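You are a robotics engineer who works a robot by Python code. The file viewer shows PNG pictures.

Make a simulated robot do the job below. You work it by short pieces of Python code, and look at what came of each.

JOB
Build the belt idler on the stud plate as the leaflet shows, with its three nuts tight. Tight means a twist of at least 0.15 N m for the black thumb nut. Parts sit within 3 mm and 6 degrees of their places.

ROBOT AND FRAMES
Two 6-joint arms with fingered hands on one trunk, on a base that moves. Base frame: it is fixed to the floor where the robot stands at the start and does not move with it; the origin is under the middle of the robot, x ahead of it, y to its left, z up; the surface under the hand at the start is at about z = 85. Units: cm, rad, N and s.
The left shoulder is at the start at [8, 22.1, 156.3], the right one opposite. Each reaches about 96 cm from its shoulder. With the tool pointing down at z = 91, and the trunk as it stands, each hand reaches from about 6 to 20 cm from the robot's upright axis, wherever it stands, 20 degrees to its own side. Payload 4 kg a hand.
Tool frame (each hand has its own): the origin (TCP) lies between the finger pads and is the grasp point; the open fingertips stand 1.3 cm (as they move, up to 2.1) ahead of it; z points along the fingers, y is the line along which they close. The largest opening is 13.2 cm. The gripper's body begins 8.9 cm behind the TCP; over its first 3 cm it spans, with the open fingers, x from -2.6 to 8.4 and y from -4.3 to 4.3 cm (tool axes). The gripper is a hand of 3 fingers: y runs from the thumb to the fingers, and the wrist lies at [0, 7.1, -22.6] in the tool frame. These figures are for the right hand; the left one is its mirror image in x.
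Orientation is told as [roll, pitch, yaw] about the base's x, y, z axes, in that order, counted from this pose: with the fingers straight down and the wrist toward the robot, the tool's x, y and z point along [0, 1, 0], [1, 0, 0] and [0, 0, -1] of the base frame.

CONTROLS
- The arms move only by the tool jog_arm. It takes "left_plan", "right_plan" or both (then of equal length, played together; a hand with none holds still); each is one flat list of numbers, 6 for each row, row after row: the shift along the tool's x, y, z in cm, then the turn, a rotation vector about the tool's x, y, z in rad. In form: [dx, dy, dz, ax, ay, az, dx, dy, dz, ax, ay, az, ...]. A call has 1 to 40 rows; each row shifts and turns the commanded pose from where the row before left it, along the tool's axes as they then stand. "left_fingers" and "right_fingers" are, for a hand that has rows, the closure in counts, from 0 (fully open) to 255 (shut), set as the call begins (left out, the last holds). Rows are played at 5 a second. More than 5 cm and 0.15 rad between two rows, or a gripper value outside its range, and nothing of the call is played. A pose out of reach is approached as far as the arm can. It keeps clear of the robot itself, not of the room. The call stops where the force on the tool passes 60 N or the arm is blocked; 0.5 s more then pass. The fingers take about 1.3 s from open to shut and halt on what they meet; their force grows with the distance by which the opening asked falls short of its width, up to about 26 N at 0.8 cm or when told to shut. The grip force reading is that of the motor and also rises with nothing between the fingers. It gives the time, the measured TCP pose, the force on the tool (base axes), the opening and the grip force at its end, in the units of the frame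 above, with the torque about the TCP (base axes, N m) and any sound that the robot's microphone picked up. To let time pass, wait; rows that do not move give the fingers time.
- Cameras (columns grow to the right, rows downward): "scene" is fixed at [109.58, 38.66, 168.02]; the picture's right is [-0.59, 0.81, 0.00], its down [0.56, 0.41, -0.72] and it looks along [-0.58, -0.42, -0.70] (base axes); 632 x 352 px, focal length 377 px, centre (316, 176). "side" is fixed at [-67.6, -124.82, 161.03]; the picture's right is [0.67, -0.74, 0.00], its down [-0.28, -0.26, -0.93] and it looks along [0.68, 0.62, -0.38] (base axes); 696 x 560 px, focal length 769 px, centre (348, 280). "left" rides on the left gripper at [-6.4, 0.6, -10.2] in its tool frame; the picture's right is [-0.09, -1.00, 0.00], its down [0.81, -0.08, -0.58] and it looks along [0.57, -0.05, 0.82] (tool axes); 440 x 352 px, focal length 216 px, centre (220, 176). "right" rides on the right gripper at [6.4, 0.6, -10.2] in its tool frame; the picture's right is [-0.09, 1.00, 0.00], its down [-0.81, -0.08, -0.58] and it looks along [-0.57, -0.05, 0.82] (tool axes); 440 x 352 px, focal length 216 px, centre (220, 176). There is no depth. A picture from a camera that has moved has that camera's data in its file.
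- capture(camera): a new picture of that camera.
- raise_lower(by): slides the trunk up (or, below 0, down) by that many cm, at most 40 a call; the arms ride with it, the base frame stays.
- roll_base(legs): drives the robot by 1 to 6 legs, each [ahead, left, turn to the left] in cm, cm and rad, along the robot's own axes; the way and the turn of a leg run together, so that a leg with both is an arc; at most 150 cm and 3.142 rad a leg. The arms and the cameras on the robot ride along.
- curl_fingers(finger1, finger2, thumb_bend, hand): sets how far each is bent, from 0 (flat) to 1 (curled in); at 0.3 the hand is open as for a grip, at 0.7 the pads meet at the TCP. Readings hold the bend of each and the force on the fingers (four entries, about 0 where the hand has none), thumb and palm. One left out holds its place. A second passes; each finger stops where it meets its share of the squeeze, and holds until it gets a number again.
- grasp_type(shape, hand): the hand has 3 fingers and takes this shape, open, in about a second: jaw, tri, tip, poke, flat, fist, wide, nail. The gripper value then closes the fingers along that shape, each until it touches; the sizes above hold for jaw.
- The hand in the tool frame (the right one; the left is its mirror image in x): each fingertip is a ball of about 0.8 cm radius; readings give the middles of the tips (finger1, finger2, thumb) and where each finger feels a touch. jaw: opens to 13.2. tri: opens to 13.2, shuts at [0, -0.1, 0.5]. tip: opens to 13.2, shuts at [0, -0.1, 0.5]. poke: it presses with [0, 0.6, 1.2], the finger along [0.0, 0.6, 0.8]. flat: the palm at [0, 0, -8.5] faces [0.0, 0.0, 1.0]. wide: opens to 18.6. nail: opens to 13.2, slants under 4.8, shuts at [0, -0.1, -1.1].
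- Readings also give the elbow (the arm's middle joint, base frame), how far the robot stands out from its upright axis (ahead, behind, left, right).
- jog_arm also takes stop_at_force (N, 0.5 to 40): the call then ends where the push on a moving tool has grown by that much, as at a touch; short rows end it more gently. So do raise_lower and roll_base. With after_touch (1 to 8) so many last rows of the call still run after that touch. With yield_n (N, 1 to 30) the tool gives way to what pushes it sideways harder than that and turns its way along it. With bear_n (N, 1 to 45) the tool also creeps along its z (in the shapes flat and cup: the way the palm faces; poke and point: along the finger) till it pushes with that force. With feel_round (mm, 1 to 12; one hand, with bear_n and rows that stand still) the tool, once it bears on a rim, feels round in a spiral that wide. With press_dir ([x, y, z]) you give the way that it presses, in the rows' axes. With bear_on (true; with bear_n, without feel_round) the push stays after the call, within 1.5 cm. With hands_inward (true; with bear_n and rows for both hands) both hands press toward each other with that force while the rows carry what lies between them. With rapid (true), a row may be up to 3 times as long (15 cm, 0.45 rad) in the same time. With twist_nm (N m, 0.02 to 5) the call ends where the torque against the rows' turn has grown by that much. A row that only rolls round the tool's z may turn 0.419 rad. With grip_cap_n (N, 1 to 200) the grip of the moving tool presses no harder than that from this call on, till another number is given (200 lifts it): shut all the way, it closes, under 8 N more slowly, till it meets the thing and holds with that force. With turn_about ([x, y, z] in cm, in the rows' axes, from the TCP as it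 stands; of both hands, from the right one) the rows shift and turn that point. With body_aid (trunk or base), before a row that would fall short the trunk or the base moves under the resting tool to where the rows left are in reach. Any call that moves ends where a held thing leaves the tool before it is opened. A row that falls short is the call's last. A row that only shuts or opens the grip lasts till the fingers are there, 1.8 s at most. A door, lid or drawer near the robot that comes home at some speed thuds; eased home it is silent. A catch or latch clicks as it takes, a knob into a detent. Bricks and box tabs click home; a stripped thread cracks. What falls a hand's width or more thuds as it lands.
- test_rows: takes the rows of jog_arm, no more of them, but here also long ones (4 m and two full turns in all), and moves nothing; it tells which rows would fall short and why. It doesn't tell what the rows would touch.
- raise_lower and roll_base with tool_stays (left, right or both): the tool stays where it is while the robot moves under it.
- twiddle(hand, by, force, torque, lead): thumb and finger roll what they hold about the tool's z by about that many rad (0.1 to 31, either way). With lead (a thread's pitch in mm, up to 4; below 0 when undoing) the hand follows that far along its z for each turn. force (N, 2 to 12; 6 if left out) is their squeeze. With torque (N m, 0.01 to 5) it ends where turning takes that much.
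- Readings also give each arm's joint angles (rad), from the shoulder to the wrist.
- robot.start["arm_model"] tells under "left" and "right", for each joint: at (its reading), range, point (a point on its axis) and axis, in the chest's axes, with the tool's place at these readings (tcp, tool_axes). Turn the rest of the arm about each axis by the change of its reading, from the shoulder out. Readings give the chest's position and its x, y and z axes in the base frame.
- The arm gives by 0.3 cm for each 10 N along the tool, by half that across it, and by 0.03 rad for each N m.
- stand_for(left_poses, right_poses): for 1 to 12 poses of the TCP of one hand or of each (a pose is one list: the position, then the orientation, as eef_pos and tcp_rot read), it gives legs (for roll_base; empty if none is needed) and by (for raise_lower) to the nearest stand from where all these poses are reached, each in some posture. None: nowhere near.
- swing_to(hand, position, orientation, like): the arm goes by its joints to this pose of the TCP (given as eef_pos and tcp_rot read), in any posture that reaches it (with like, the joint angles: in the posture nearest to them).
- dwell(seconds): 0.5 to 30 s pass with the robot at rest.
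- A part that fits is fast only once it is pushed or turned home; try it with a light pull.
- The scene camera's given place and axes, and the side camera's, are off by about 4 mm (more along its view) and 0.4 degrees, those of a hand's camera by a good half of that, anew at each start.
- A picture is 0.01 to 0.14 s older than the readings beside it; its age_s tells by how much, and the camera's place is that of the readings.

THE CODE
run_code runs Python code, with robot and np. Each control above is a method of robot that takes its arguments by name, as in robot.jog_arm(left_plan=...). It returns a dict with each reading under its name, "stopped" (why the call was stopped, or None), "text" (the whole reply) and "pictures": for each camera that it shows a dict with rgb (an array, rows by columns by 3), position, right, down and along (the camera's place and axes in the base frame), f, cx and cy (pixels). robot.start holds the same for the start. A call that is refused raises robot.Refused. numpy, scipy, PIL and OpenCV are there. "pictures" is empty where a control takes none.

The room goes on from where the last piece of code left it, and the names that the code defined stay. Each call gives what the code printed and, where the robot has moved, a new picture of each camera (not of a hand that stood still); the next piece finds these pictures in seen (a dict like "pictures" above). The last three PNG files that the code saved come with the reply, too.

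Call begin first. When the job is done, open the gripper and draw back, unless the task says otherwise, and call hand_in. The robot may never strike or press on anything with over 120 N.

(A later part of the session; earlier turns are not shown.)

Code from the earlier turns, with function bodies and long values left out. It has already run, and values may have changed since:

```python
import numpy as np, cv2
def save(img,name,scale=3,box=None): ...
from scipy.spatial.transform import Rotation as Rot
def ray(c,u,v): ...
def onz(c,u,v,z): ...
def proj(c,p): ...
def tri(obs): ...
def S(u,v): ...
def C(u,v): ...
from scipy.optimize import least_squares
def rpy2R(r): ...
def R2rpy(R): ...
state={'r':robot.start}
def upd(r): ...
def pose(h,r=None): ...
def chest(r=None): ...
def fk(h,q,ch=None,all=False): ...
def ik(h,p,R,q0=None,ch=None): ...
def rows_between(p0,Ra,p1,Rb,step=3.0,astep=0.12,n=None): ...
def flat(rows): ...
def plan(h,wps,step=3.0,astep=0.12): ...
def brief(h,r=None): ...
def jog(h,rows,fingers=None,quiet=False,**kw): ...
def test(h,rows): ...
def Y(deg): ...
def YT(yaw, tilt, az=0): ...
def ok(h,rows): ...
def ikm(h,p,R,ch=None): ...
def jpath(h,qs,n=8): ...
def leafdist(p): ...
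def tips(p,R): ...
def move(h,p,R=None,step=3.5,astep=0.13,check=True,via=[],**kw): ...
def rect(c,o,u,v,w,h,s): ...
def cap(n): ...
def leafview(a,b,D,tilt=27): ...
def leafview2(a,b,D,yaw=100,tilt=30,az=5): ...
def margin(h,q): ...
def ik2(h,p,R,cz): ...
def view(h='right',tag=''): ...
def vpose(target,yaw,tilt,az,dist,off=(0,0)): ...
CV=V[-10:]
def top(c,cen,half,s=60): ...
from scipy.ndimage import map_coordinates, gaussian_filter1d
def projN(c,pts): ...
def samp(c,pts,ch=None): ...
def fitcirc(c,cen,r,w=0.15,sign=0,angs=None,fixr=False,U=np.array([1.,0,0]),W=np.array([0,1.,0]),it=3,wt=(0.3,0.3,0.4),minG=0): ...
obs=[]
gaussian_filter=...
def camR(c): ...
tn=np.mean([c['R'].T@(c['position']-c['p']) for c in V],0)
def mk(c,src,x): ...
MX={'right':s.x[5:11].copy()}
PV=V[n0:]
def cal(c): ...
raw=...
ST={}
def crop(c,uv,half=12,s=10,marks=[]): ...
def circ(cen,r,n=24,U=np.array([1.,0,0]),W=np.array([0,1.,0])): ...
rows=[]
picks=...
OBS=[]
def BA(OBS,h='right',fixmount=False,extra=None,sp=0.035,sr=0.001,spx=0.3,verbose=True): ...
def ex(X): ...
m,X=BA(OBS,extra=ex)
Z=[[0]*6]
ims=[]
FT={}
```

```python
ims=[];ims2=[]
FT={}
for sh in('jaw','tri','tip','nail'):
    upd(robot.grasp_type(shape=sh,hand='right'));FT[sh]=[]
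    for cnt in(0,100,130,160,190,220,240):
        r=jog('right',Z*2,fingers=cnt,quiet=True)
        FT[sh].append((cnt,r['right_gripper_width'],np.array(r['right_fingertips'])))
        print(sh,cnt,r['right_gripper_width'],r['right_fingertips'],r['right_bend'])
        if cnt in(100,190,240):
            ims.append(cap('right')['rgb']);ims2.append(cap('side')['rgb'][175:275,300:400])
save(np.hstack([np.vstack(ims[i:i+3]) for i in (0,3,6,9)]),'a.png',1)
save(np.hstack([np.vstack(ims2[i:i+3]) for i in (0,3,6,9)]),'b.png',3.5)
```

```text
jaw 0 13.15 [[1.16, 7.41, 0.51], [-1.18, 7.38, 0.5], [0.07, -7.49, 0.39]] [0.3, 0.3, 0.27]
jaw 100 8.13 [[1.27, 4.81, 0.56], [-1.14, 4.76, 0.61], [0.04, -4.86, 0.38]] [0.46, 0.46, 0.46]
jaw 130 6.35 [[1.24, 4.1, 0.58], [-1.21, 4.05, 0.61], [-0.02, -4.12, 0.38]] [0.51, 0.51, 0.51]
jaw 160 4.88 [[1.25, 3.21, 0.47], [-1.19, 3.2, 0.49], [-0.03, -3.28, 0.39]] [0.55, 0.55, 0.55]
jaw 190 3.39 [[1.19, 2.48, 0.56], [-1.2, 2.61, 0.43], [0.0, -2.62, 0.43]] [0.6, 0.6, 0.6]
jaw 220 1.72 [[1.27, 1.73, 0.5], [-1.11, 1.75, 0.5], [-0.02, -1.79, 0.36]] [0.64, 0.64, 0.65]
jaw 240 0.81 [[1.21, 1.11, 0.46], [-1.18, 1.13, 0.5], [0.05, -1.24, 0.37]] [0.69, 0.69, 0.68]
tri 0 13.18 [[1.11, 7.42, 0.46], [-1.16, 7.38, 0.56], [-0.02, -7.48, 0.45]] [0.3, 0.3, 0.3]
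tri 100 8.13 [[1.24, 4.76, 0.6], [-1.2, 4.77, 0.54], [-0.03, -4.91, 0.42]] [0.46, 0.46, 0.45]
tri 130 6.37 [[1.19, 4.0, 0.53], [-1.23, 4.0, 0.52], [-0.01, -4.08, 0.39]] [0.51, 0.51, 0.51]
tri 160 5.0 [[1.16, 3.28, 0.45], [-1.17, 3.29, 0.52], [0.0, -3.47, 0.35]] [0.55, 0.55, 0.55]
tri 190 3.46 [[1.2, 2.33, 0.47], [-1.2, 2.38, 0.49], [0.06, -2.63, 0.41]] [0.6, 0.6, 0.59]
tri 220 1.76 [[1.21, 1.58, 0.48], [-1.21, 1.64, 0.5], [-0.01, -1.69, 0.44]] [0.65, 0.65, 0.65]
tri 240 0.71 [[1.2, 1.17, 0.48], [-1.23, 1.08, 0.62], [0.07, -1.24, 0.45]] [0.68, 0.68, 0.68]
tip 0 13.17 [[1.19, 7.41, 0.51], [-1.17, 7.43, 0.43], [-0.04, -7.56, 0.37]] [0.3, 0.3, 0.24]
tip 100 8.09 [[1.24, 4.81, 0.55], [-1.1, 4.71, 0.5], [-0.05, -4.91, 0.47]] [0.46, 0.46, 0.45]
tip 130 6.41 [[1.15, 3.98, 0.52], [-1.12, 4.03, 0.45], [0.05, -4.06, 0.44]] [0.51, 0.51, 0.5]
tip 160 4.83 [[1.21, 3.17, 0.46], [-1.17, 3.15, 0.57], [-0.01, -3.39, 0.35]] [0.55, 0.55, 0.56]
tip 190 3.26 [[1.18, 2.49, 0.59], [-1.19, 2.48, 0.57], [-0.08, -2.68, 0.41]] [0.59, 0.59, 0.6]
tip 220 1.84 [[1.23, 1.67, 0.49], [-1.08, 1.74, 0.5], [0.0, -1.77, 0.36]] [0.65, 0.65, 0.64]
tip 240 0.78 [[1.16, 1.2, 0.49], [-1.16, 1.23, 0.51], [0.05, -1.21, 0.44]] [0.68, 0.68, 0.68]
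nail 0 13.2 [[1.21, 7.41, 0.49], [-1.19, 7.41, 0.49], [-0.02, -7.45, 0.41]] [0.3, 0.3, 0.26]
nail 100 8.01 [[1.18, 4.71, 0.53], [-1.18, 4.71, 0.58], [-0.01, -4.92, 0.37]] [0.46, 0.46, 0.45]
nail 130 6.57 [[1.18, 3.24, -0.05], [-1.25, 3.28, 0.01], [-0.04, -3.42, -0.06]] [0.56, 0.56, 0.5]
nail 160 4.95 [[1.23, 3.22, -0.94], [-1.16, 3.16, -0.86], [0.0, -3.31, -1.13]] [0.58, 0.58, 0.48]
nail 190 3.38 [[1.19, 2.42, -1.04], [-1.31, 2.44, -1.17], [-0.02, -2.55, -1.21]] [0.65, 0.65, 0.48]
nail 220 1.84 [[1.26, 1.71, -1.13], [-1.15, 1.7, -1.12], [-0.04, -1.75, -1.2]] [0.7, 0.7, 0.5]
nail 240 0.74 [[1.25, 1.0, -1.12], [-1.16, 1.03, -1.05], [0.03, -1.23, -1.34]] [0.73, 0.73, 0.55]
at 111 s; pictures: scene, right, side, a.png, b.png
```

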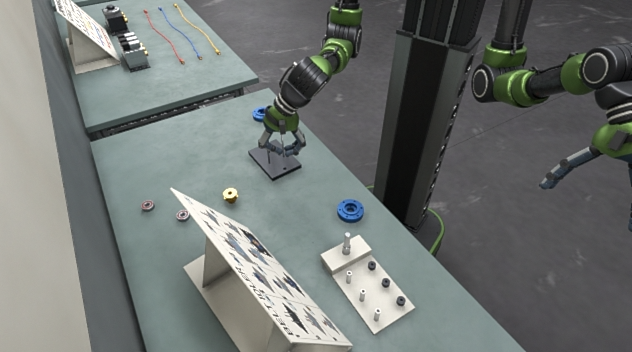

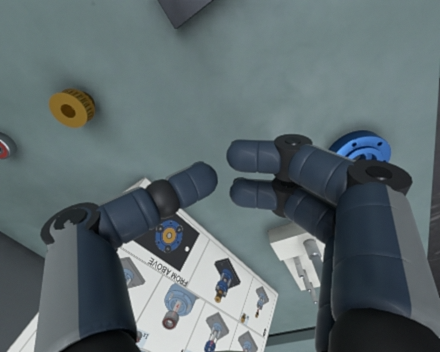

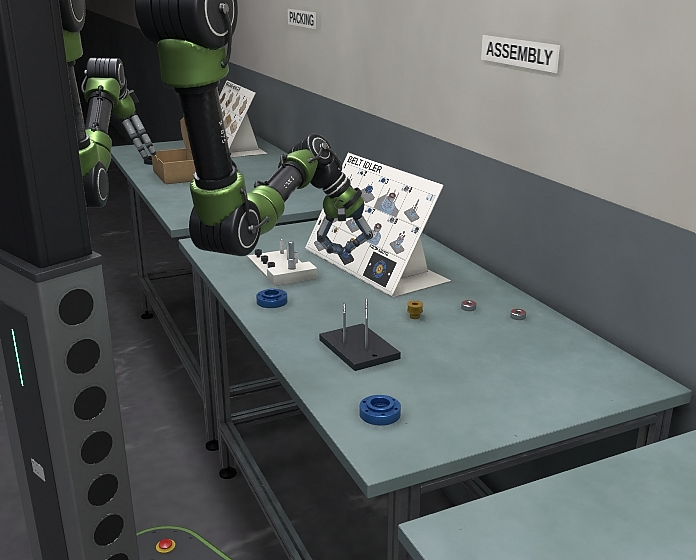

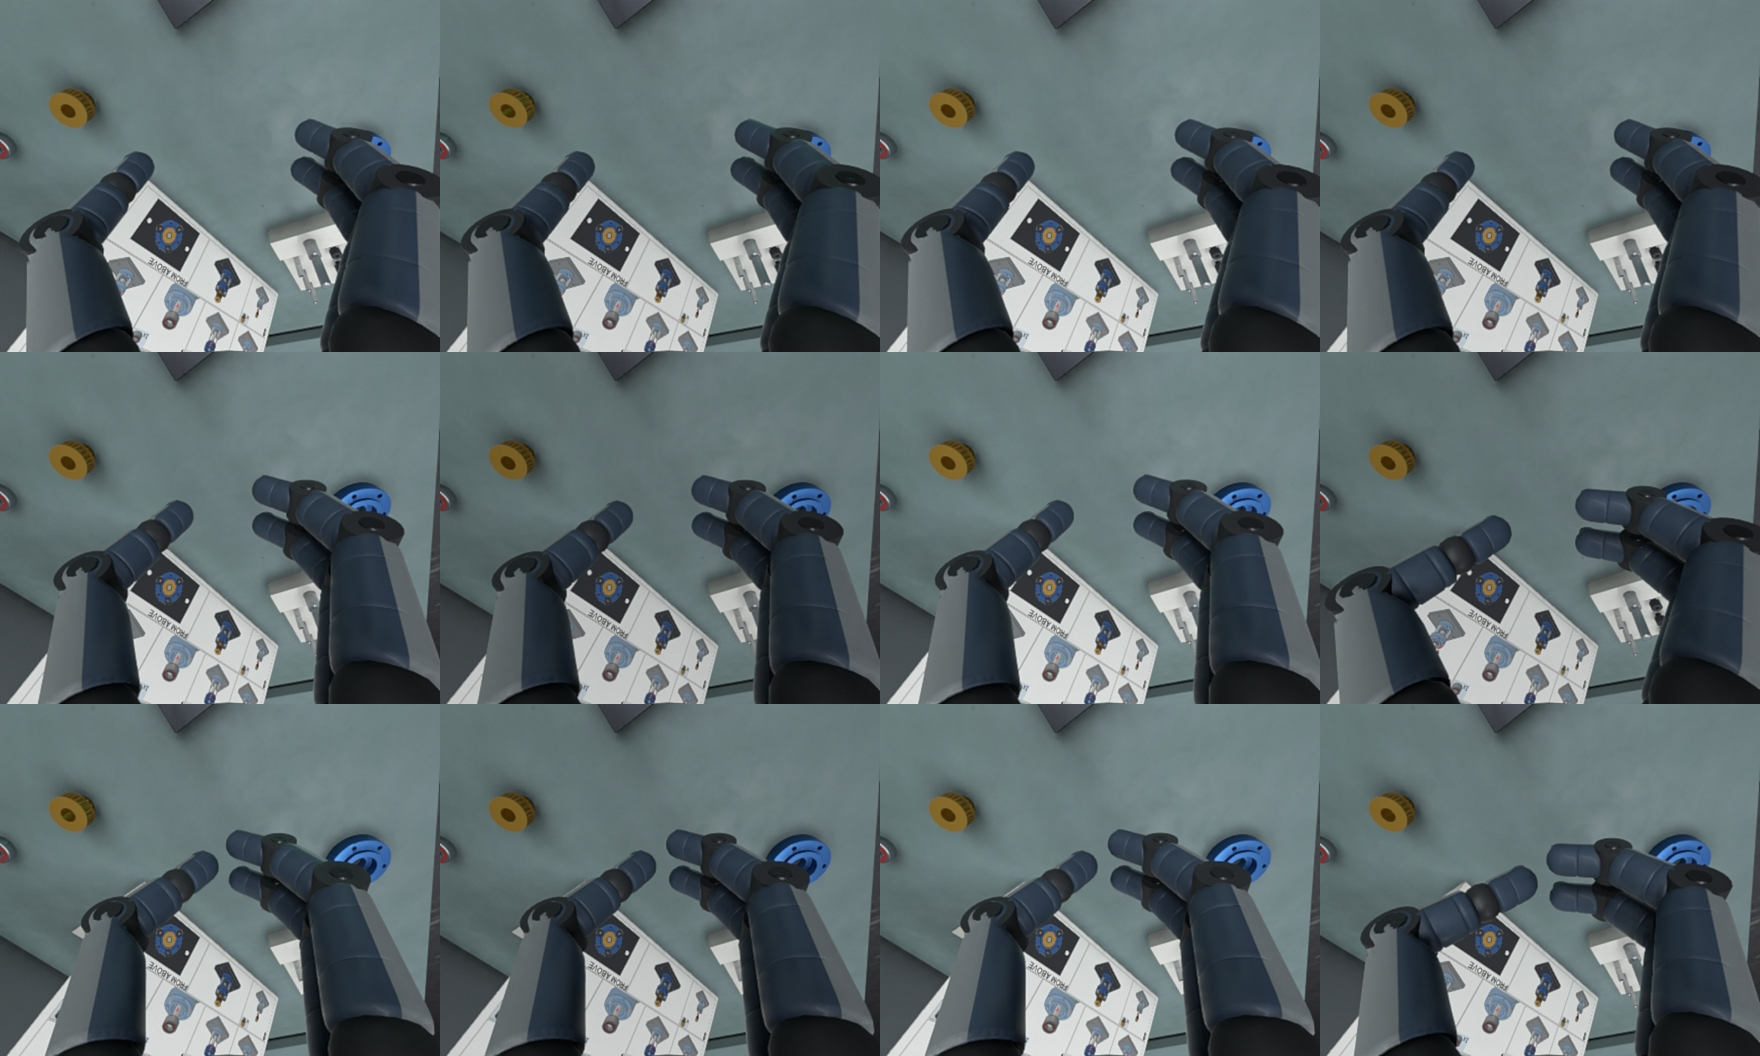

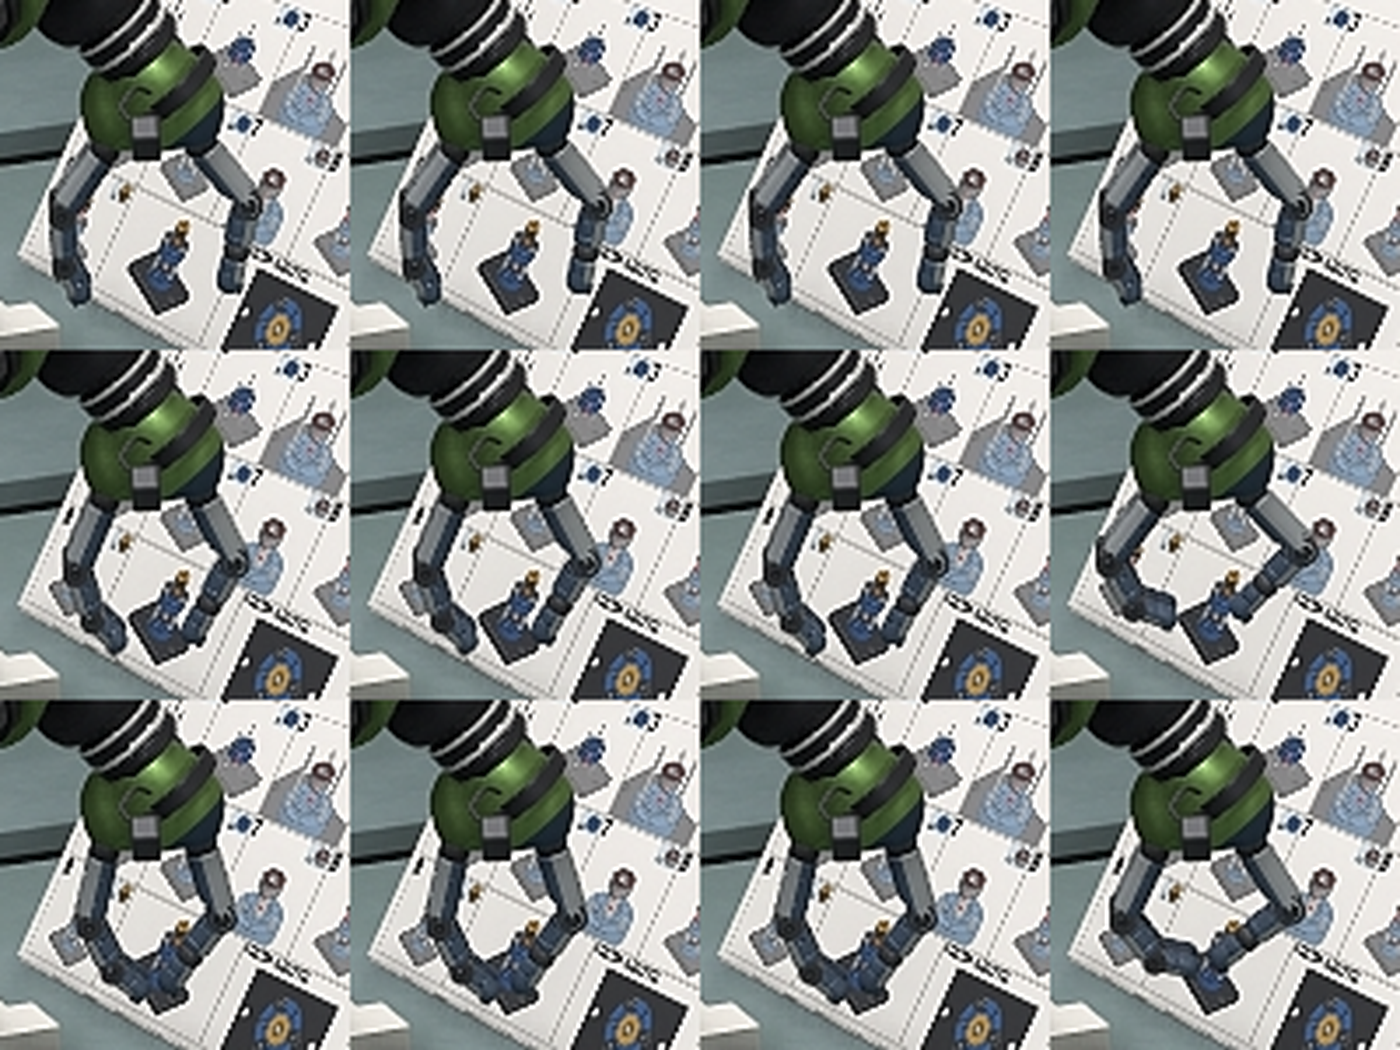

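```python
upd(robot.grasp_type(shape='jaw',hand='right'))
STUD=np.array([X['stA'],X['stB'],X['stC']]);STUD[:,2]=95.71;PC=STUD.mean(0)
PH=np.array([X['ph1'],X['ph2']]);ZP=86.52
print(PC,PH.mean(0),np.degrees(np.arctan2(*(STUD-PC)[:,1::-1].T)),np.degrees(np.arctan2(*(PH[0]-PH[1])[1::-1])),np.linalg.norm(PH[0]-PH[1]))
ims=[top(cal(c),[PC[0],PC[1],ZP],11,25) for c in PV]
save(np.vstack([np.hstack(ims[i:i+3]) for i in (0,3)]),'a.png',1)
```

```text
[ 42.61 -27.1   95.71] [ 42.61 -27.12  86.52] [-108.69   11.25  131.31] 71.25406742615812 13.111454677434313
at 112 s; pictures: scene, right, side, a.png
```

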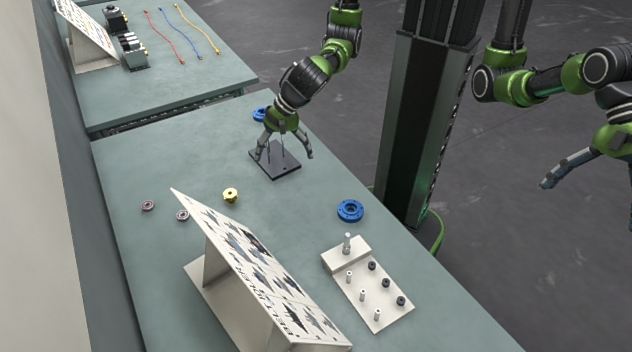

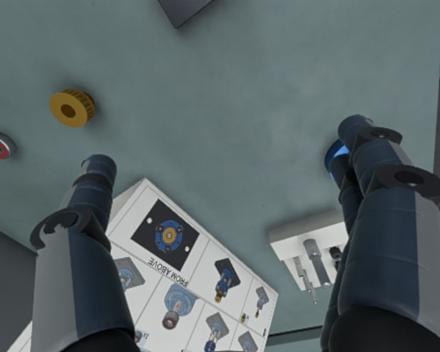

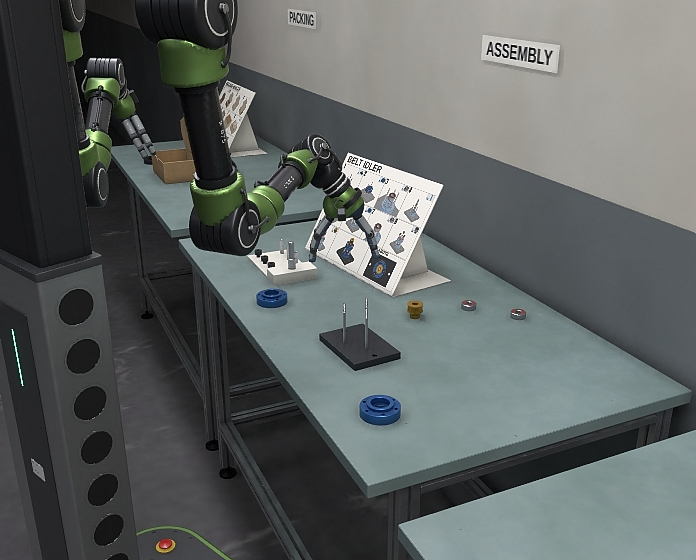

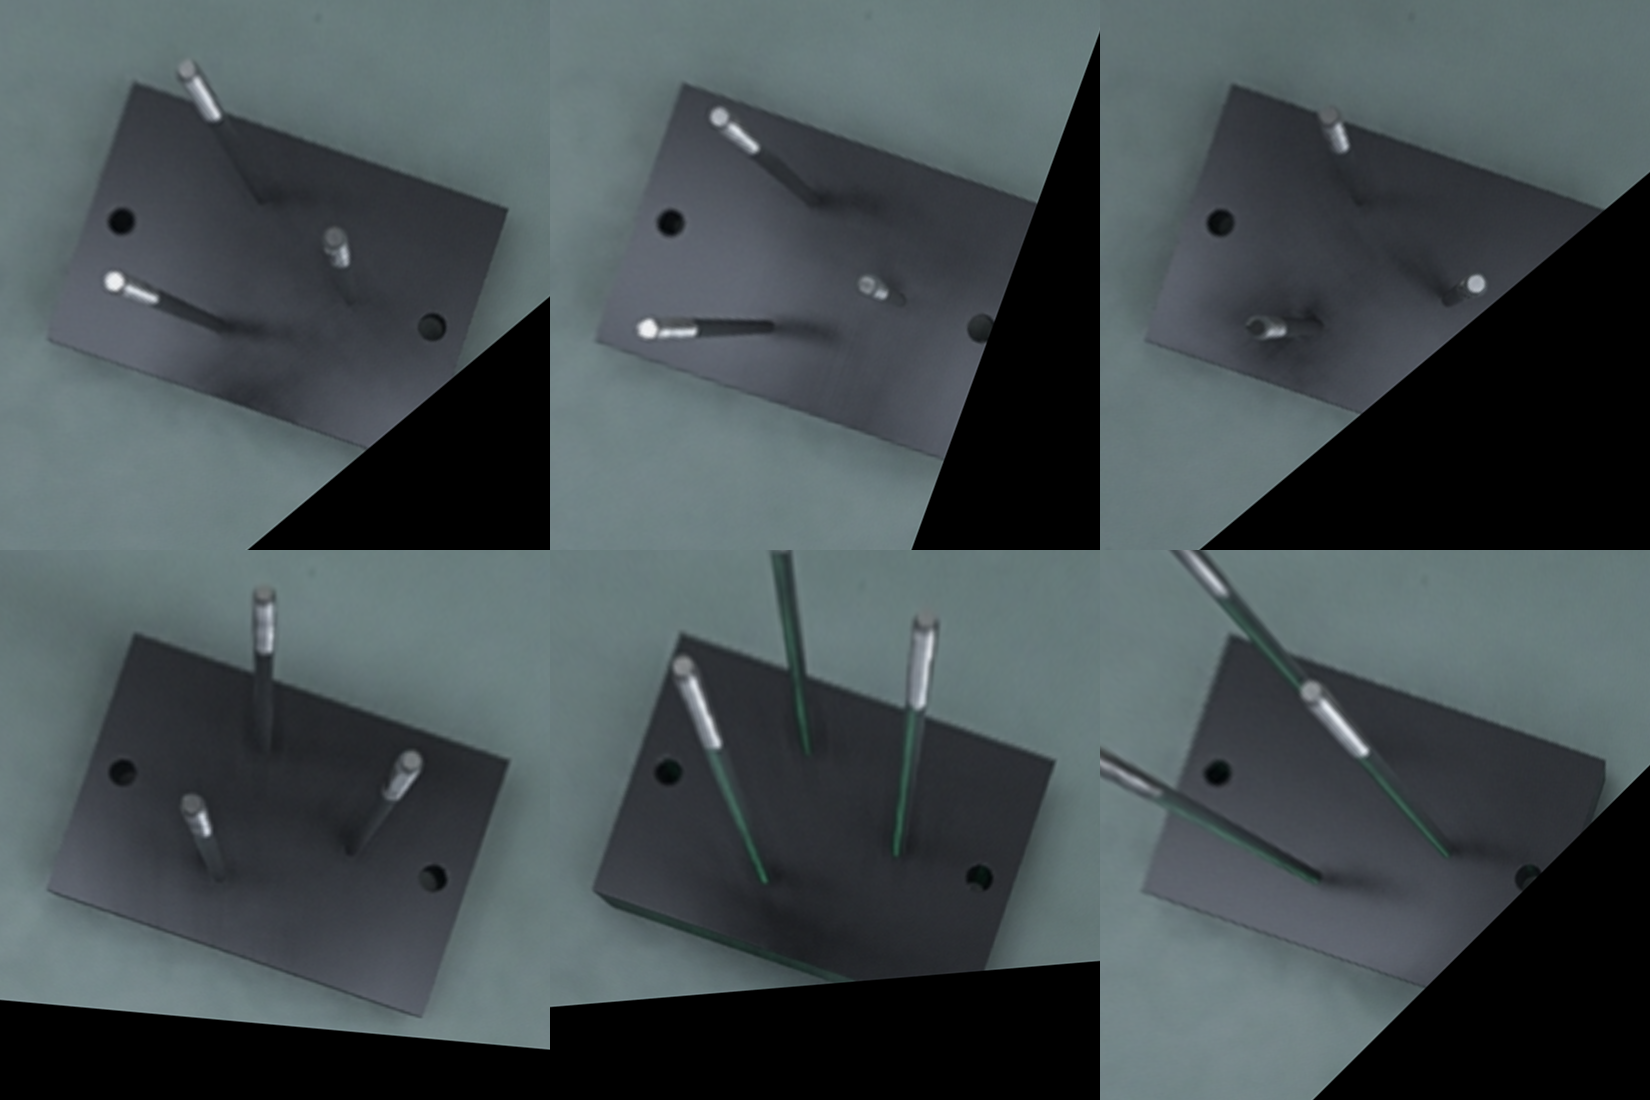

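```python
ZT=85.0
plate=dict(c=np.array([PC[0],PC[1],ZP]),th=np.radians(71.27),a=7.9,b=5.43)
def edgepts(c,pts,nrm,w,sign=1,wt=(0,1.,0),minG=20):
    ts=np.linspace(-w,w,41)
    I=samp(c,pts[:,None,:]+ts[None,:,None]*nrm[:,None,:])
    G=gaussian_filter1d(I,max(1,0.03/(ts[1]-ts[0])),axis=1,order=1,mode='nearest')/(ts[1]-ts[0])
    g=np.linalg.norm(G,axis=-1) if sign==0 else sign*(G@np.array(wt))
    bad=np.isnan(g).any(1);g=np.nan_to_num(g,nan=-1e3)
    j=g[:,2:-2].argmax(1)+2;ii=np.arange(len(pts));gm=g[ii,j]
    a,b,cc=g[ii,j-1],gm,g[ii,j+1];den=a-2*b+cc;dj=np.where(den<0,0.5*(a-cc)/np.where(den<0,den,1),0)
    t=ts[j]+np.clip(dj,-1,1)*(ts[1]-ts[0]);m=(j>2)&(j<38)&(gm>minG)&~bad
    return pts+t[:,None]*nrm,m,I
def fitplate(c,pl=None,free_ab=False,dbg=None,sz=0.04,w0=0.4):
    pl=dict(pl or plate);z0=pl['c'][2]
    for w in (w0,0.25):
        th=pl['th'];u=np.array([np.cos(th),np.sin(th),0]);v=np.array([-u[1],u[0],0])
        E=[]
        for k,(n,t,hn,ht) in enumerate(((u,v,pl['a'],pl['b']),(-u,v,pl['a'],pl['b']),(v,u,pl['b'],pl['a']),(-v,u,pl['b'],pl['a']))):
            dz=-(ZP-ZT) if (c['position']-pl['c'])@n>hn else 0
            s_=np.arange(-ht+.3,ht-.29,0.2);pts=pl['c']+n*hn+s_[:,None]*t+[0,0,dz]
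            q,m,I=edgepts(c,pts,np.tile(n,(len(pts),1)),w,minG=40)
            o=np.nan_to_num(I[:,-4:].mean(1));i_=np.nan_to_num(I[:,:4].mean(1))
            m&=(o[:,1]-o[:,0]>6)&(o[:,2]-o[:,1]<4)&(i_[:,2]-i_[:,0]<22)&(i_[:,1]-i_[:,0]<9)
            for qq in q[m]: E.append((k,dz,qq))
        if len(E)<10: return None
        K=np.array([e[0] for e in E]);DZ=np.array([e[1] for e in E]);D=np.array([e[2] for e in E])-c['position']
        def f(x):
            Q=c['position']+D*((x[2]+DZ-c['position'][2])/D[:,2])[:,None]
            u=np.array([np.cos(x[3]),np.sin(x[3]),0]);v=np.array([-u[1],u[0],0]);d=Q-x[:3]
            r=np.choose(K,[d@u-x[4],-d@u-x[4],d@v-x[5],-d@v-x[5]])
            sa=1 if free_ab else 1e-4
            return np.r_[r/0.03,(x[2]-z0)/sz,(x[4]-plate['a'])/sa,(x[5]-plate['b'])/sa,(x[:2]-pl['c'][:2])/1.0]
        s=least_squares(f,np.r_[pl['c'],pl['th'],pl['a'],pl['b']],loss='cauchy',x_scale='jac')
        pl.update(c=s.x[:3],th=s.x[3],a=s.x[4],b=s.x[5])
    pl['n']=np.bincount(K,minlength=4).tolist();pl['res']=float(np.median(abs(s.fun[:len(K)]))*0.03);pl['pts']=D+c['position']
    return pl
def studs(pl,z=None):
    a=pl['th']+np.radians([180,-60,60]);z=pl['c'][2]+(95.71-ZP) if z is None else z
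    return np.stack([pl['c'][0]+3.1*np.cos(a),pl['c'][1]+3.1*np.sin(a),[z]*3],1)
def showpl(pl): return f"c={pl['c'].round(3).tolist()} th={np.degrees(pl['th']):.2f} a={pl['a']:.3f} b={pl['b']:.3f} n={pl['n']} res={pl['res']:.3f}"
for c in PV: print(showpl(fitplate(cal(c),free_ab=True,sz=0.001)))
```

```text
c=[42.645, -27.171, 86.52] th=71.29 a=7.945 b=5.471 n=[37, 33, 63, 68] res=0.009
c=[42.605, -27.084, 86.52] th=71.21 a=7.904 b=5.483 n=[33, 0, 61, 74] res=0.015
c=[42.604, -27.086, 86.52] th=71.27 a=7.905 b=5.444 n=[27, 0, 42, 75] res=0.007
c=[42.618, -27.211, 86.52] th=71.21 a=7.946 b=5.453 n=[49, 51, 65, 74] res=0.009
c=[42.622, -27.05, 86.52] th=71.16 a=7.946 b=5.439 n=[52, 43, 0, 70] res=0.007
c=[42.564, -27.025, 86.52] th=71.29 a=7.960 b=5.487 n=[47, 6, 55, 69] res=0.009
at 112 s; pictures: none, as the robot has not moved
```

```python
plate.update(a=7.945,b=5.46)
for c in PV:
    cc=cal(c);pl=fitplate(cc);S_=studs(pl)
    d=[onz(cc,*uv,S_[0,2])-S_['ABC'.index(n[2])] for v,n,uv in OBS if v is c and n[:2]=='st']
    print(showpl(pl),np.mean(d,0).round(3).tolist())
HB=np.mean([X['h%d'%k] for k in range(6)],0);print(HB,[np.degrees(np.arctan2(*(X['h%d'%k]-HB)[1::-1])).round(2) for k in range(6)])
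def settle(h='right',t=0.5):
    return upd(robot.dwell(seconds=t))
def look(h='right',tag=''):
    settle(h);return cal(view(h,tag))
def est(c):
    # best tool pose from a calibrated view
    return (c['p']+(c['raw_pos']-c['R']@tn))/2,c['R']
_mk=mk
def cal(c):
    d=_mk(c,'avg',MX[c['h']]);d['raw_pos']=c['position'];d['pe']=(c['p']+c['position']-c['R']@tn)/2;return d
def fithouse(c,cen,a0,tilt=False,search=0.35,rb=3.1,skip=(),sz=None):
    cen=np.array(cen,float);O=[]
    for k in range(6):
        if k in skip: continue
        a=a0+k*np.pi/3;h0=cen+rb*np.array([np.cos(a),np.sin(a),0])
        n=int(search/0.025);g=np.arange(-n-14,n+15)*0.025;Xg,Yg=np.meshgrid(g,g)
        I=samp(c,h0+np.stack([Xg,Yg,0*Xg],-1))[...,2]
        if np.isnan(I).any(): continue
        L=(gaussian_filter(I,5)-gaussian_filter(I,10))[14:-14,14:-14];jj=np.unravel_index(L.argmin(),L.shape)
        f=fitcirc(c,h0+[g[14+jj[1]],g[14+jj[0]],0],0.29,0.12,sign=1,wt=(0.1,0.3,0.6))
        if f and f['frac']>0.7 and 0.23<f['r']<0.35 and f['g']>100: O.append((k,projN(c,f['c']),f['r']))
    if len(O)<3: print('few holes',O);return None
    K=np.array([o[0] for o in O]);UV=np.array([o[1] for o in O])
    def model(x):
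        a=x[3]+K*np.pi/3;return x[:3]+(rb*np.stack([np.cos(a),np.sin(a),0*a],1))@Rot.from_rotvec([x[4],x[5],0]).as_matrix().T
    s=least_squares(lambda x:np.r_[(projN(c,model(x))-UV).ravel()/0.15,x[4:6]/(0.03 if tilt else 1e-5),(x[2]-cen[2])/(sz or 5)],np.r_[cen,a0,0,0],x_scale='jac')
    return dict(c=s.x[:3],a=s.x[3],tilt=s.x[4:6],K=K.tolist(),res=float(s.fun[:-3].std()*0.15),r=[round(float(o[2]),3) for o in O])
def showh(f): return f"c={f['c'].round(3).tolist()} a={np.degrees(f['a']):.2f} tilt={np.degrees(f['tilt']).round(2).tolist()} K={f['K']} res={f['res']:.2f} r={f['r']}"
move('right',[HB[0],HB[1],92],Y(131.9),via=[([48,0,100],Y(131.9))],fingers=50)
c=look();f=fithouse(c,HB,np.radians(11.9));print(showh(f),c['pe'])
```

```text
c=[42.643, -27.175, 86.539] th=71.31 a=7.945 b=5.460 n=[37, 32, 62, 68] res=0.009 [-0.004, 0.023, 0.0]
c=[42.574, -27.17, 86.617] th=71.21 a=7.945 b=5.460 n=[33, 0, 60, 73] res=0.015 [0.009, 0.009, 0.0]
c=[42.601, -27.1, 86.459] th=71.28 a=7.945 b=5.460 n=[26, 0, 42, 75] res=0.007 [0.005, 0.016, 0.0]
c=[42.621, -27.212, 86.509] th=71.22 a=7.945 b=5.460 n=[48, 51, 65, 74] res=0.010 [0.001, 0.038, 0.0]
c=[42.6, -27.043, 86.522] th=71.16 a=7.945 b=5.460 n=[52, 43, 0, 70] res=0.007 [0.012, -0.019, 0.0]
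c=[42.526, -27.077, 86.602] th=71.31 a=7.945 b=5.460 n=[47, 6, 53, 69] res=0.009 [0.035, 0.015, 0.0]
[47.05  5.27 86.87] [np.float64(11.89), np.float64(71.95), np.float64(132.01), np.float64(-168.24), np.float64(-108.1), np.float64(-48.14)]
t=114.6 right pos [47.03  5.33 91.95] rot [0.003, -0.001, 2.302] F [0.4, 0.4, -0.5] M [0.0, -0.03, 0.01] w 10.54 gf 0.1 stopped: None
c=[47.035, 5.295, 86.833] a=11.97 tilt=[-0.0, 0.0] K=[0, 1, 2, 4, 5] res=0.03 r=[0.291, 0.279, 0.285, 0.299, 0.296] [47.04  5.3  91.96]
at 115 s; pictures: scene, right, side
```

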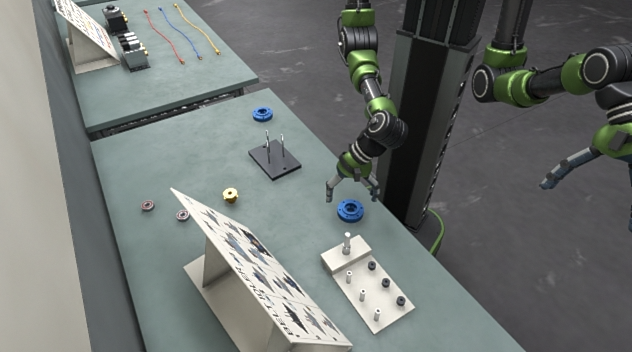

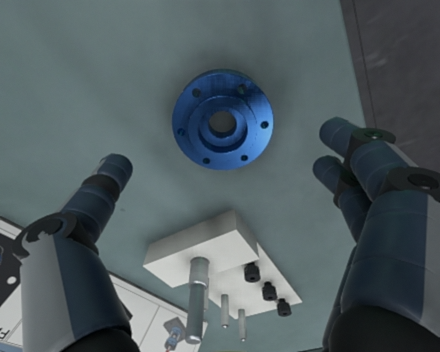

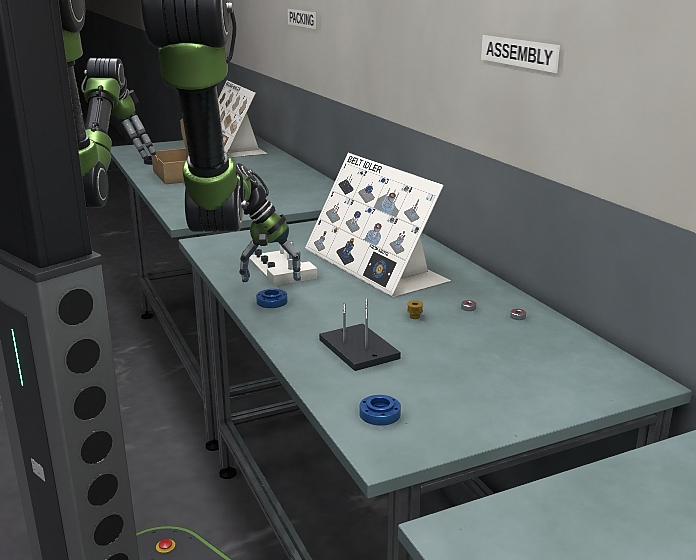

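```python
def down(h,dz,step=0.5,F=3,**kw):
    p,R=pose(h);n=max(1,int(np.ceil(abs(dz)/step)))
    return jog(h,[np.r_[R.T@np.array([0,0,-dz/n]),0,0,0]]*n,stop_at_force=F,**kw)
def shift(h,d,rot=(0,0,0),step=2.5,**kw):
    p,R=pose(h);R1=Rot.from_rotvec(rot).as_matrix()@R
    return jog(h,rows_between(p,R,p+np.array(d),R1,step,0.1),**kw)
down('right',4.7,1.0,5)
down('right',1.4,0.1,2.5)
print(state['r']['text'])
```

```text
t=117.5 right pos [46.86  5.34 87.43] rot [0.001, -0.003, 2.302] F [0.8, -0.2, -0.7] M [0.01, 0.0, 0.03] w 10.54 gf 0.0 stopped: None
t=120.8 right pos [47.03  5.35 86.28] rot [0.001, -0.003, 2.302] F [-0.1, 0.3, 1.0] M [0.02, -0.01, 0.01] w 10.54 gf 0.0 stopped: stopped in row 14 (right hand): the force on the tool changed by as much as was asked; the commanded pose now lies on the row's line, as far along as the tool got
time: 120.8
left_eef_pos: [44.83, 51.84, 118.05]
left_tcp_rot: [0.395, 0.177, -1.969]
left_wrist_force: [0.2, 0.1, -0.2]
left_moment: [0.0, -0.03, 0.02]
left_gripper_width: 13.19
left_finger_force: 0.0
left_shape: jaw
left_bend: [0.3, 0.3, 0.3]
left_finger forces: [0.1, 0.0, 0.0, 0.0, 0.0, 0.0]
left_fingertips: [[-1.18, 7.3, 0.48], [1.22, 7.41, 0.44], [0.04, -7.46, 0.42]]
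left_joint angles: [0.759, 0.04, 0.0, 2.243, -0.037, -1.333, -2.623]
left_elbow: [11.84, 25.67, 117.98]
right_eef_pos: [47.03, 5.35, 86.28]
right_tcp_rot: [0.001, -0.003, 2.302]
right_wrist_force: [-0.1, 0.3, 1.0]
right_moment: [0.02, -0.01, 0.01]
right_gripper_width: 10.54
right_finger_force: 0.0
right_shape: jaw
right_bend: [0.38, 0.38, 0.38]
right_finger forces: [0.1, 0.3, 0.1, 0.0, 0.2, 0.0]
right_fingertips: [[1.14, 6.08, 0.46], [-1.21, 6.08, 0.49], [0.02, -6.15, 0.47]]
right_touch: [-, [-1.46, 6.46, 1.3], -]
right_joint angles: [-0.761, 0.302, 0.0, 1.037, -0.703, -1.414, -1.398]
right_elbow: [18.74, -11.45, 120.42]
right joints allow a turn about the tool's z of: [4.712, -1.222]
trunk travel left (down, up): [-80.5, 3.5]
robot x, y, heading: [-0.06, 0.16, 0.001]
stands out: [53.0, 29.0, 60.1, 32.0]
chest position: [0.37, 0.33, 155.17]
chest axes: [[1.0, 0.0, -0.0019], [0.0, 1.0, -0.0014], [0.0019, 0.0014, 1.0]]
stopped in row 14 (right hand): the force on the tool changed by as much as was asked; the commanded pose now lies on the row's line, as far along as the tool got
at 121 s; pictures: scene, right, side
```

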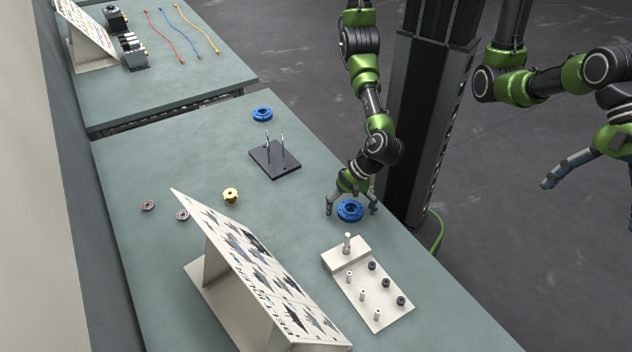

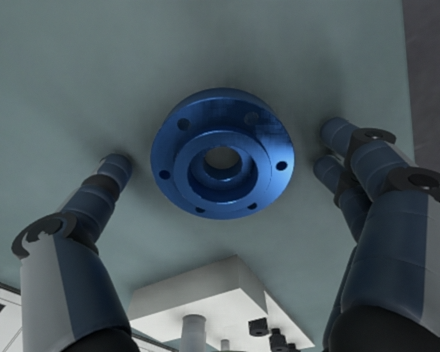

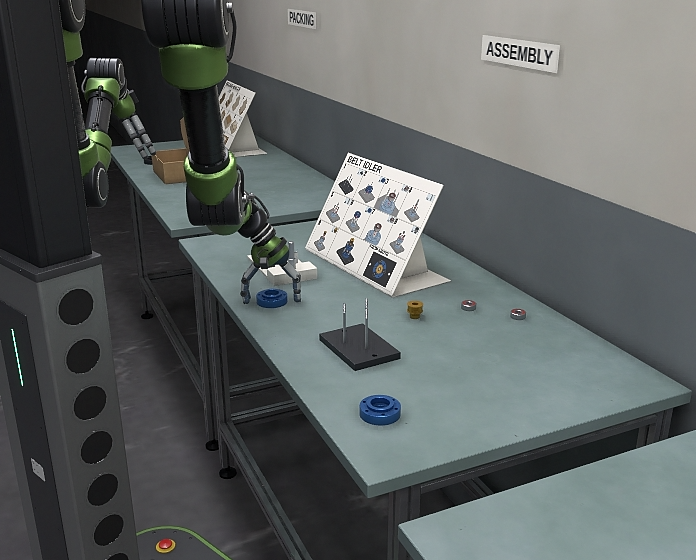

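```python
def fing(h):
    r=state['r'];print('  tips',r[h+'_fingertips'],'ff',r[h+'_finger forces'],'touch',r.get(h+'_touch'))
shift('right',[0,0,0.3])
jog('right',Z*2,fingers=90)
jog('right',Z*6,fingers=255,grip_cap_n=16);fing('right')
c=look();f=fithouse(c,HB,np.radians(11.9),tilt=True);print(showh(f),c['pe'],c['R'].T@(f['c']-c['pe']))
shift('right',[0,0,3],step=0.75);fing('right')
c=look();f=fithouse(c,HB+[0,0,3],np.radians(11.9),tilt=True);print(showh(f),c['pe'],c['R'].T@(f['c']-c['pe']));brief('right')
save(c,'a.png',3)
```

```text
t=121.5 right pos [47.12  5.26 86.72] rot [0.002, -0.003, 2.297] F [1.1, 0.3, 0.1] M [-0.01, -0.01, 0.01] w 10.54 gf 0.1 stopped: None
t=122.8 right pos [47.11  5.26 86.72] rot [0.003, -0.004, 2.299] F [-0.7, 0.5, -0.3] M [0.02, 0.02, 0.0] w 8.45 gf 0.0 stopped: None
t=125.0 right pos [47.11  5.25 86.7 ] rot [0.003, -0.006, 2.299] F [0.4, 0.1, 0.0] M [0.05, 0.03, -0.04] w 6.82 gf 15.9 stopped: None
  tips [[1.21, 4.26, 0.54], [-1.23, 4.25, 0.42], [-0.03, -4.28, 0.34]] ff [8.2, 8.2, 0.0, 0.0, 16.7, 0.0] touch [[0.97, 3.77, 0.41], [-0.99, 3.76, 0.5], [-0.06, -3.68, 0.43]]
c=[46.995, 5.305, 86.861] a=11.95 tilt=[0.28, 0.08] K=[1, 2, 5] res=0.00 r=[0.284, 0.288, 0.306] [47.05  5.26 86.66] [ 0.01  0.07 -0.2 ]
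t=126.8 right pos [47.1   5.4  89.67] rot [0.003, -0.004, 2.299] F [-0.3, 0.7, -0.9] M [0.03, 0.03, 0.01] w 6.82 gf 16.5 stopped: None
  tips [[1.21, 4.26, 0.54], [-1.23, 4.25, 0.42], [-0.03, -4.28, 0.34]] ff [8.3, 8.2, 0.0, 0.0, 16.6, 0.0] touch [[0.98, 3.66, 0.51], [-0.96, 3.72, 0.53], [-0.01, -3.65, 0.4]]
c=[47.079, 5.423, 89.868] a=11.91 tilt=[-0.01, -0.05] K=[1, 2, 4, 5] res=0.02 r=[0.277, 0.285, 0.303, 0.301] [47.14  5.37 89.67] [ 0.01  0.08 -0.2 ]
t=127.3 right pos [47.09  5.38 89.67] rot [0.003, -0.004, 2.299] F [-0.6, 0.9, -2.4] M [0.0, -0.02, 0.0] w 6.82 gf 16.2 stopped: None
at 127 s; pictures: scene, right, side, a.png
```

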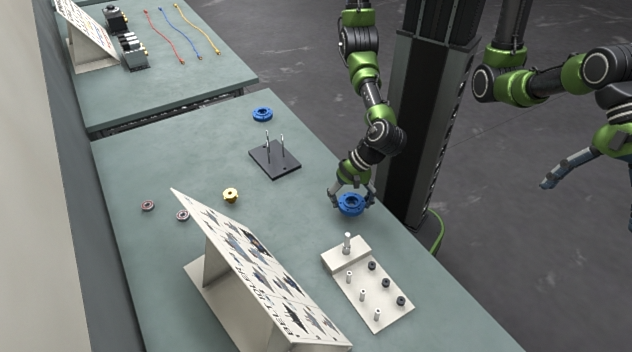

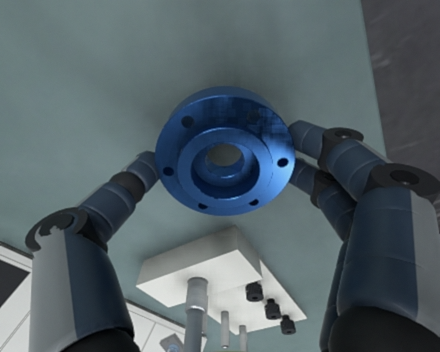

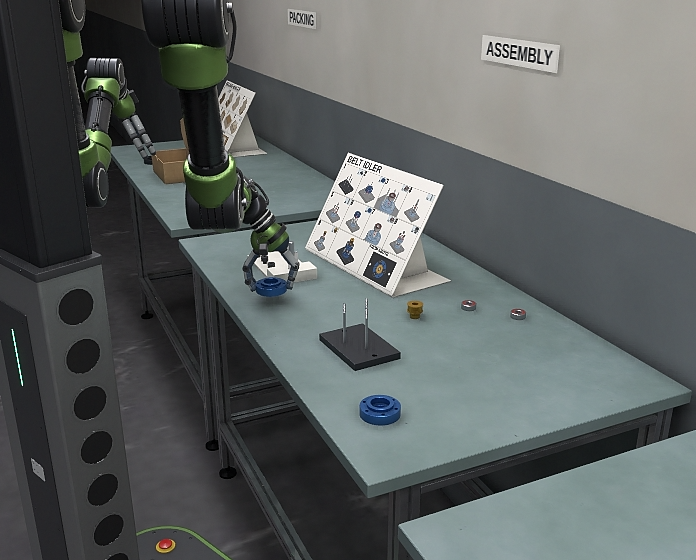

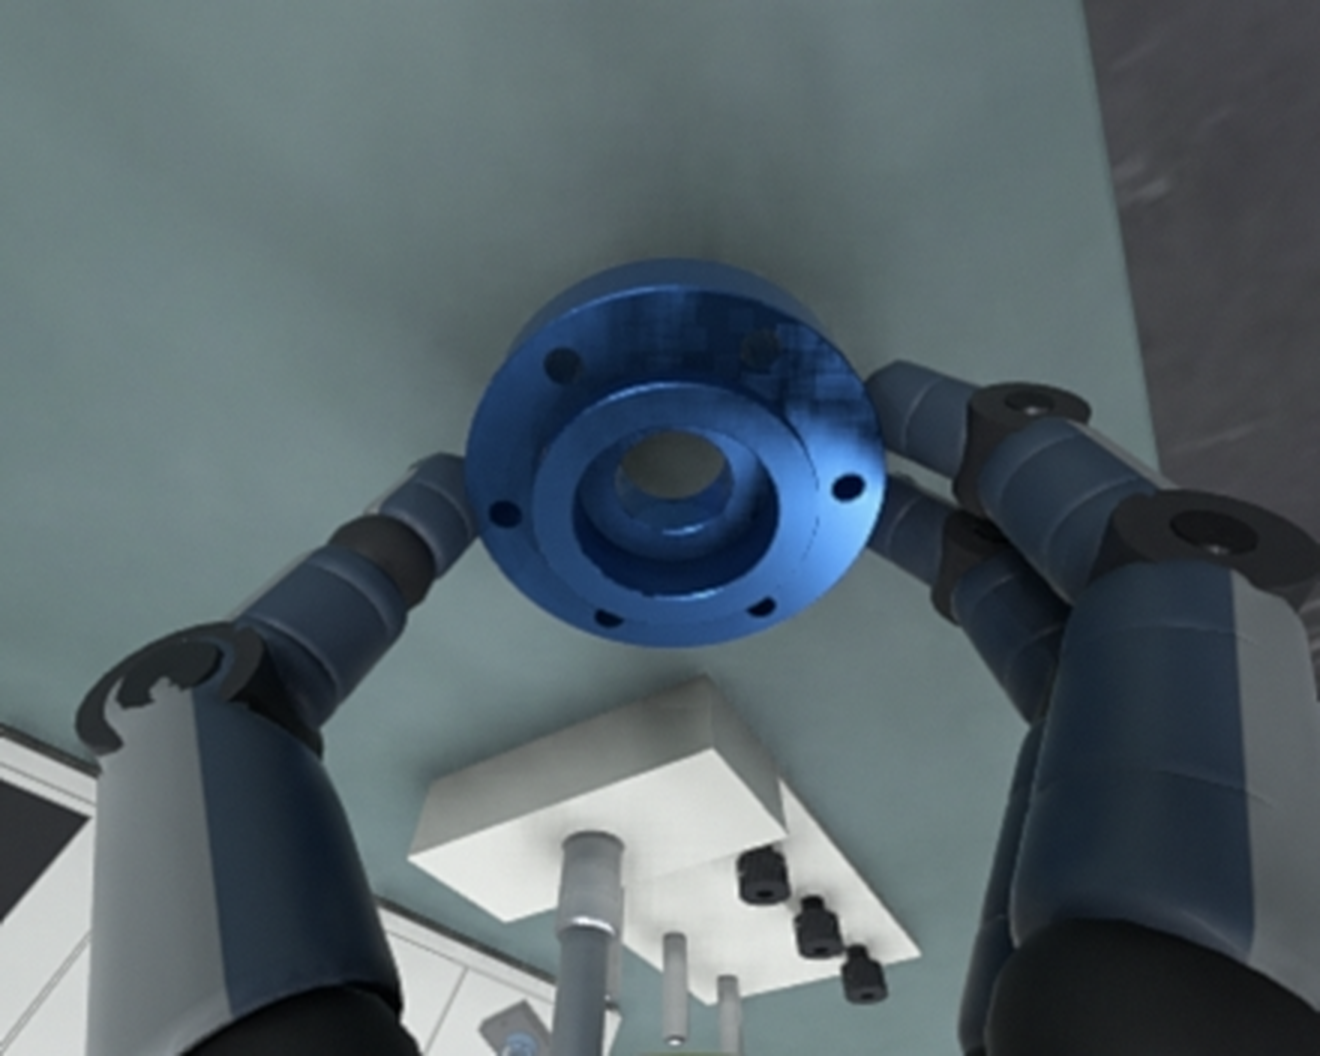

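```python
def yawof(R): return np.arctan2(R[1,1],R[0,1])
inh=dict(c=c['R'].T@(f['c']-c['pe']),da=f['a']-yawof(c['R']))
def rel_house(verbose=True):
    c=look();pl=fitplate(c)
    f=fithouse(c,c['pe']+c['R']@inh['c'],yawof(c['R'])+inh['da'],tilt=True,search=0.2)
    pred=c['pe']+c['R']@inh['c']
    if verbose:
        print('plate',showpl(pl));print('house',showh(f) if f else None,'pred',pred.round(3))
    hc,ha=(f['c'],f['a']) if f and len(f['K'])>=4 else (pred,yawof(c['R'])+inh['da'])
    d=pl['c']-hc;da=(pl['th']-ha+np.pi/6)%(np.pi/3)-np.pi/6
    print('need dxy',d[:2].round(3),'dyaw',np.degrees(da).round(2),'flange top above plate',-d[2].round(2),'rpy',state['r']['right_tcp_rot'])
    return c,d,da,f,pl
move('right',[PC[0],PC[1],98.3],Y(131.1),via=[([47,4,99.5],None),([PC[0],PC[1],99.5],Y(131.1))],step=2.5)
c,d,da,f,pl=rel_house()
save(c,'a.png',3)
```

```text
t=131.5 right pos [ 42.53 -27.4   98.39] rot [0.002, 0.004, 2.293] F [0.7, 0.0, -2.1] M [0.01, 0.01, 0.0] w 6.81 gf 15.8 stopped: None
plate c=[42.586, -27.204, 86.51] th=71.40 a=7.945 b=5.460 n=[0, 38, 57, 27] res=0.006
house c=[42.465, -27.315, 98.535] a=11.51 tilt=[-0.47, -0.46] K=[1, 2, 3, 4, 5] res=0.06 r=[0.275, 0.285, 0.303, 0.307, 0.3] pred [ 42.45 -27.33  98.55]
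need dxy [0.12 0.11] dyaw -0.11 flange top above plate 12.03 rpy [0.002, 0.004, 2.293]
at 132 s; pictures: scene, right, side, a.png
```

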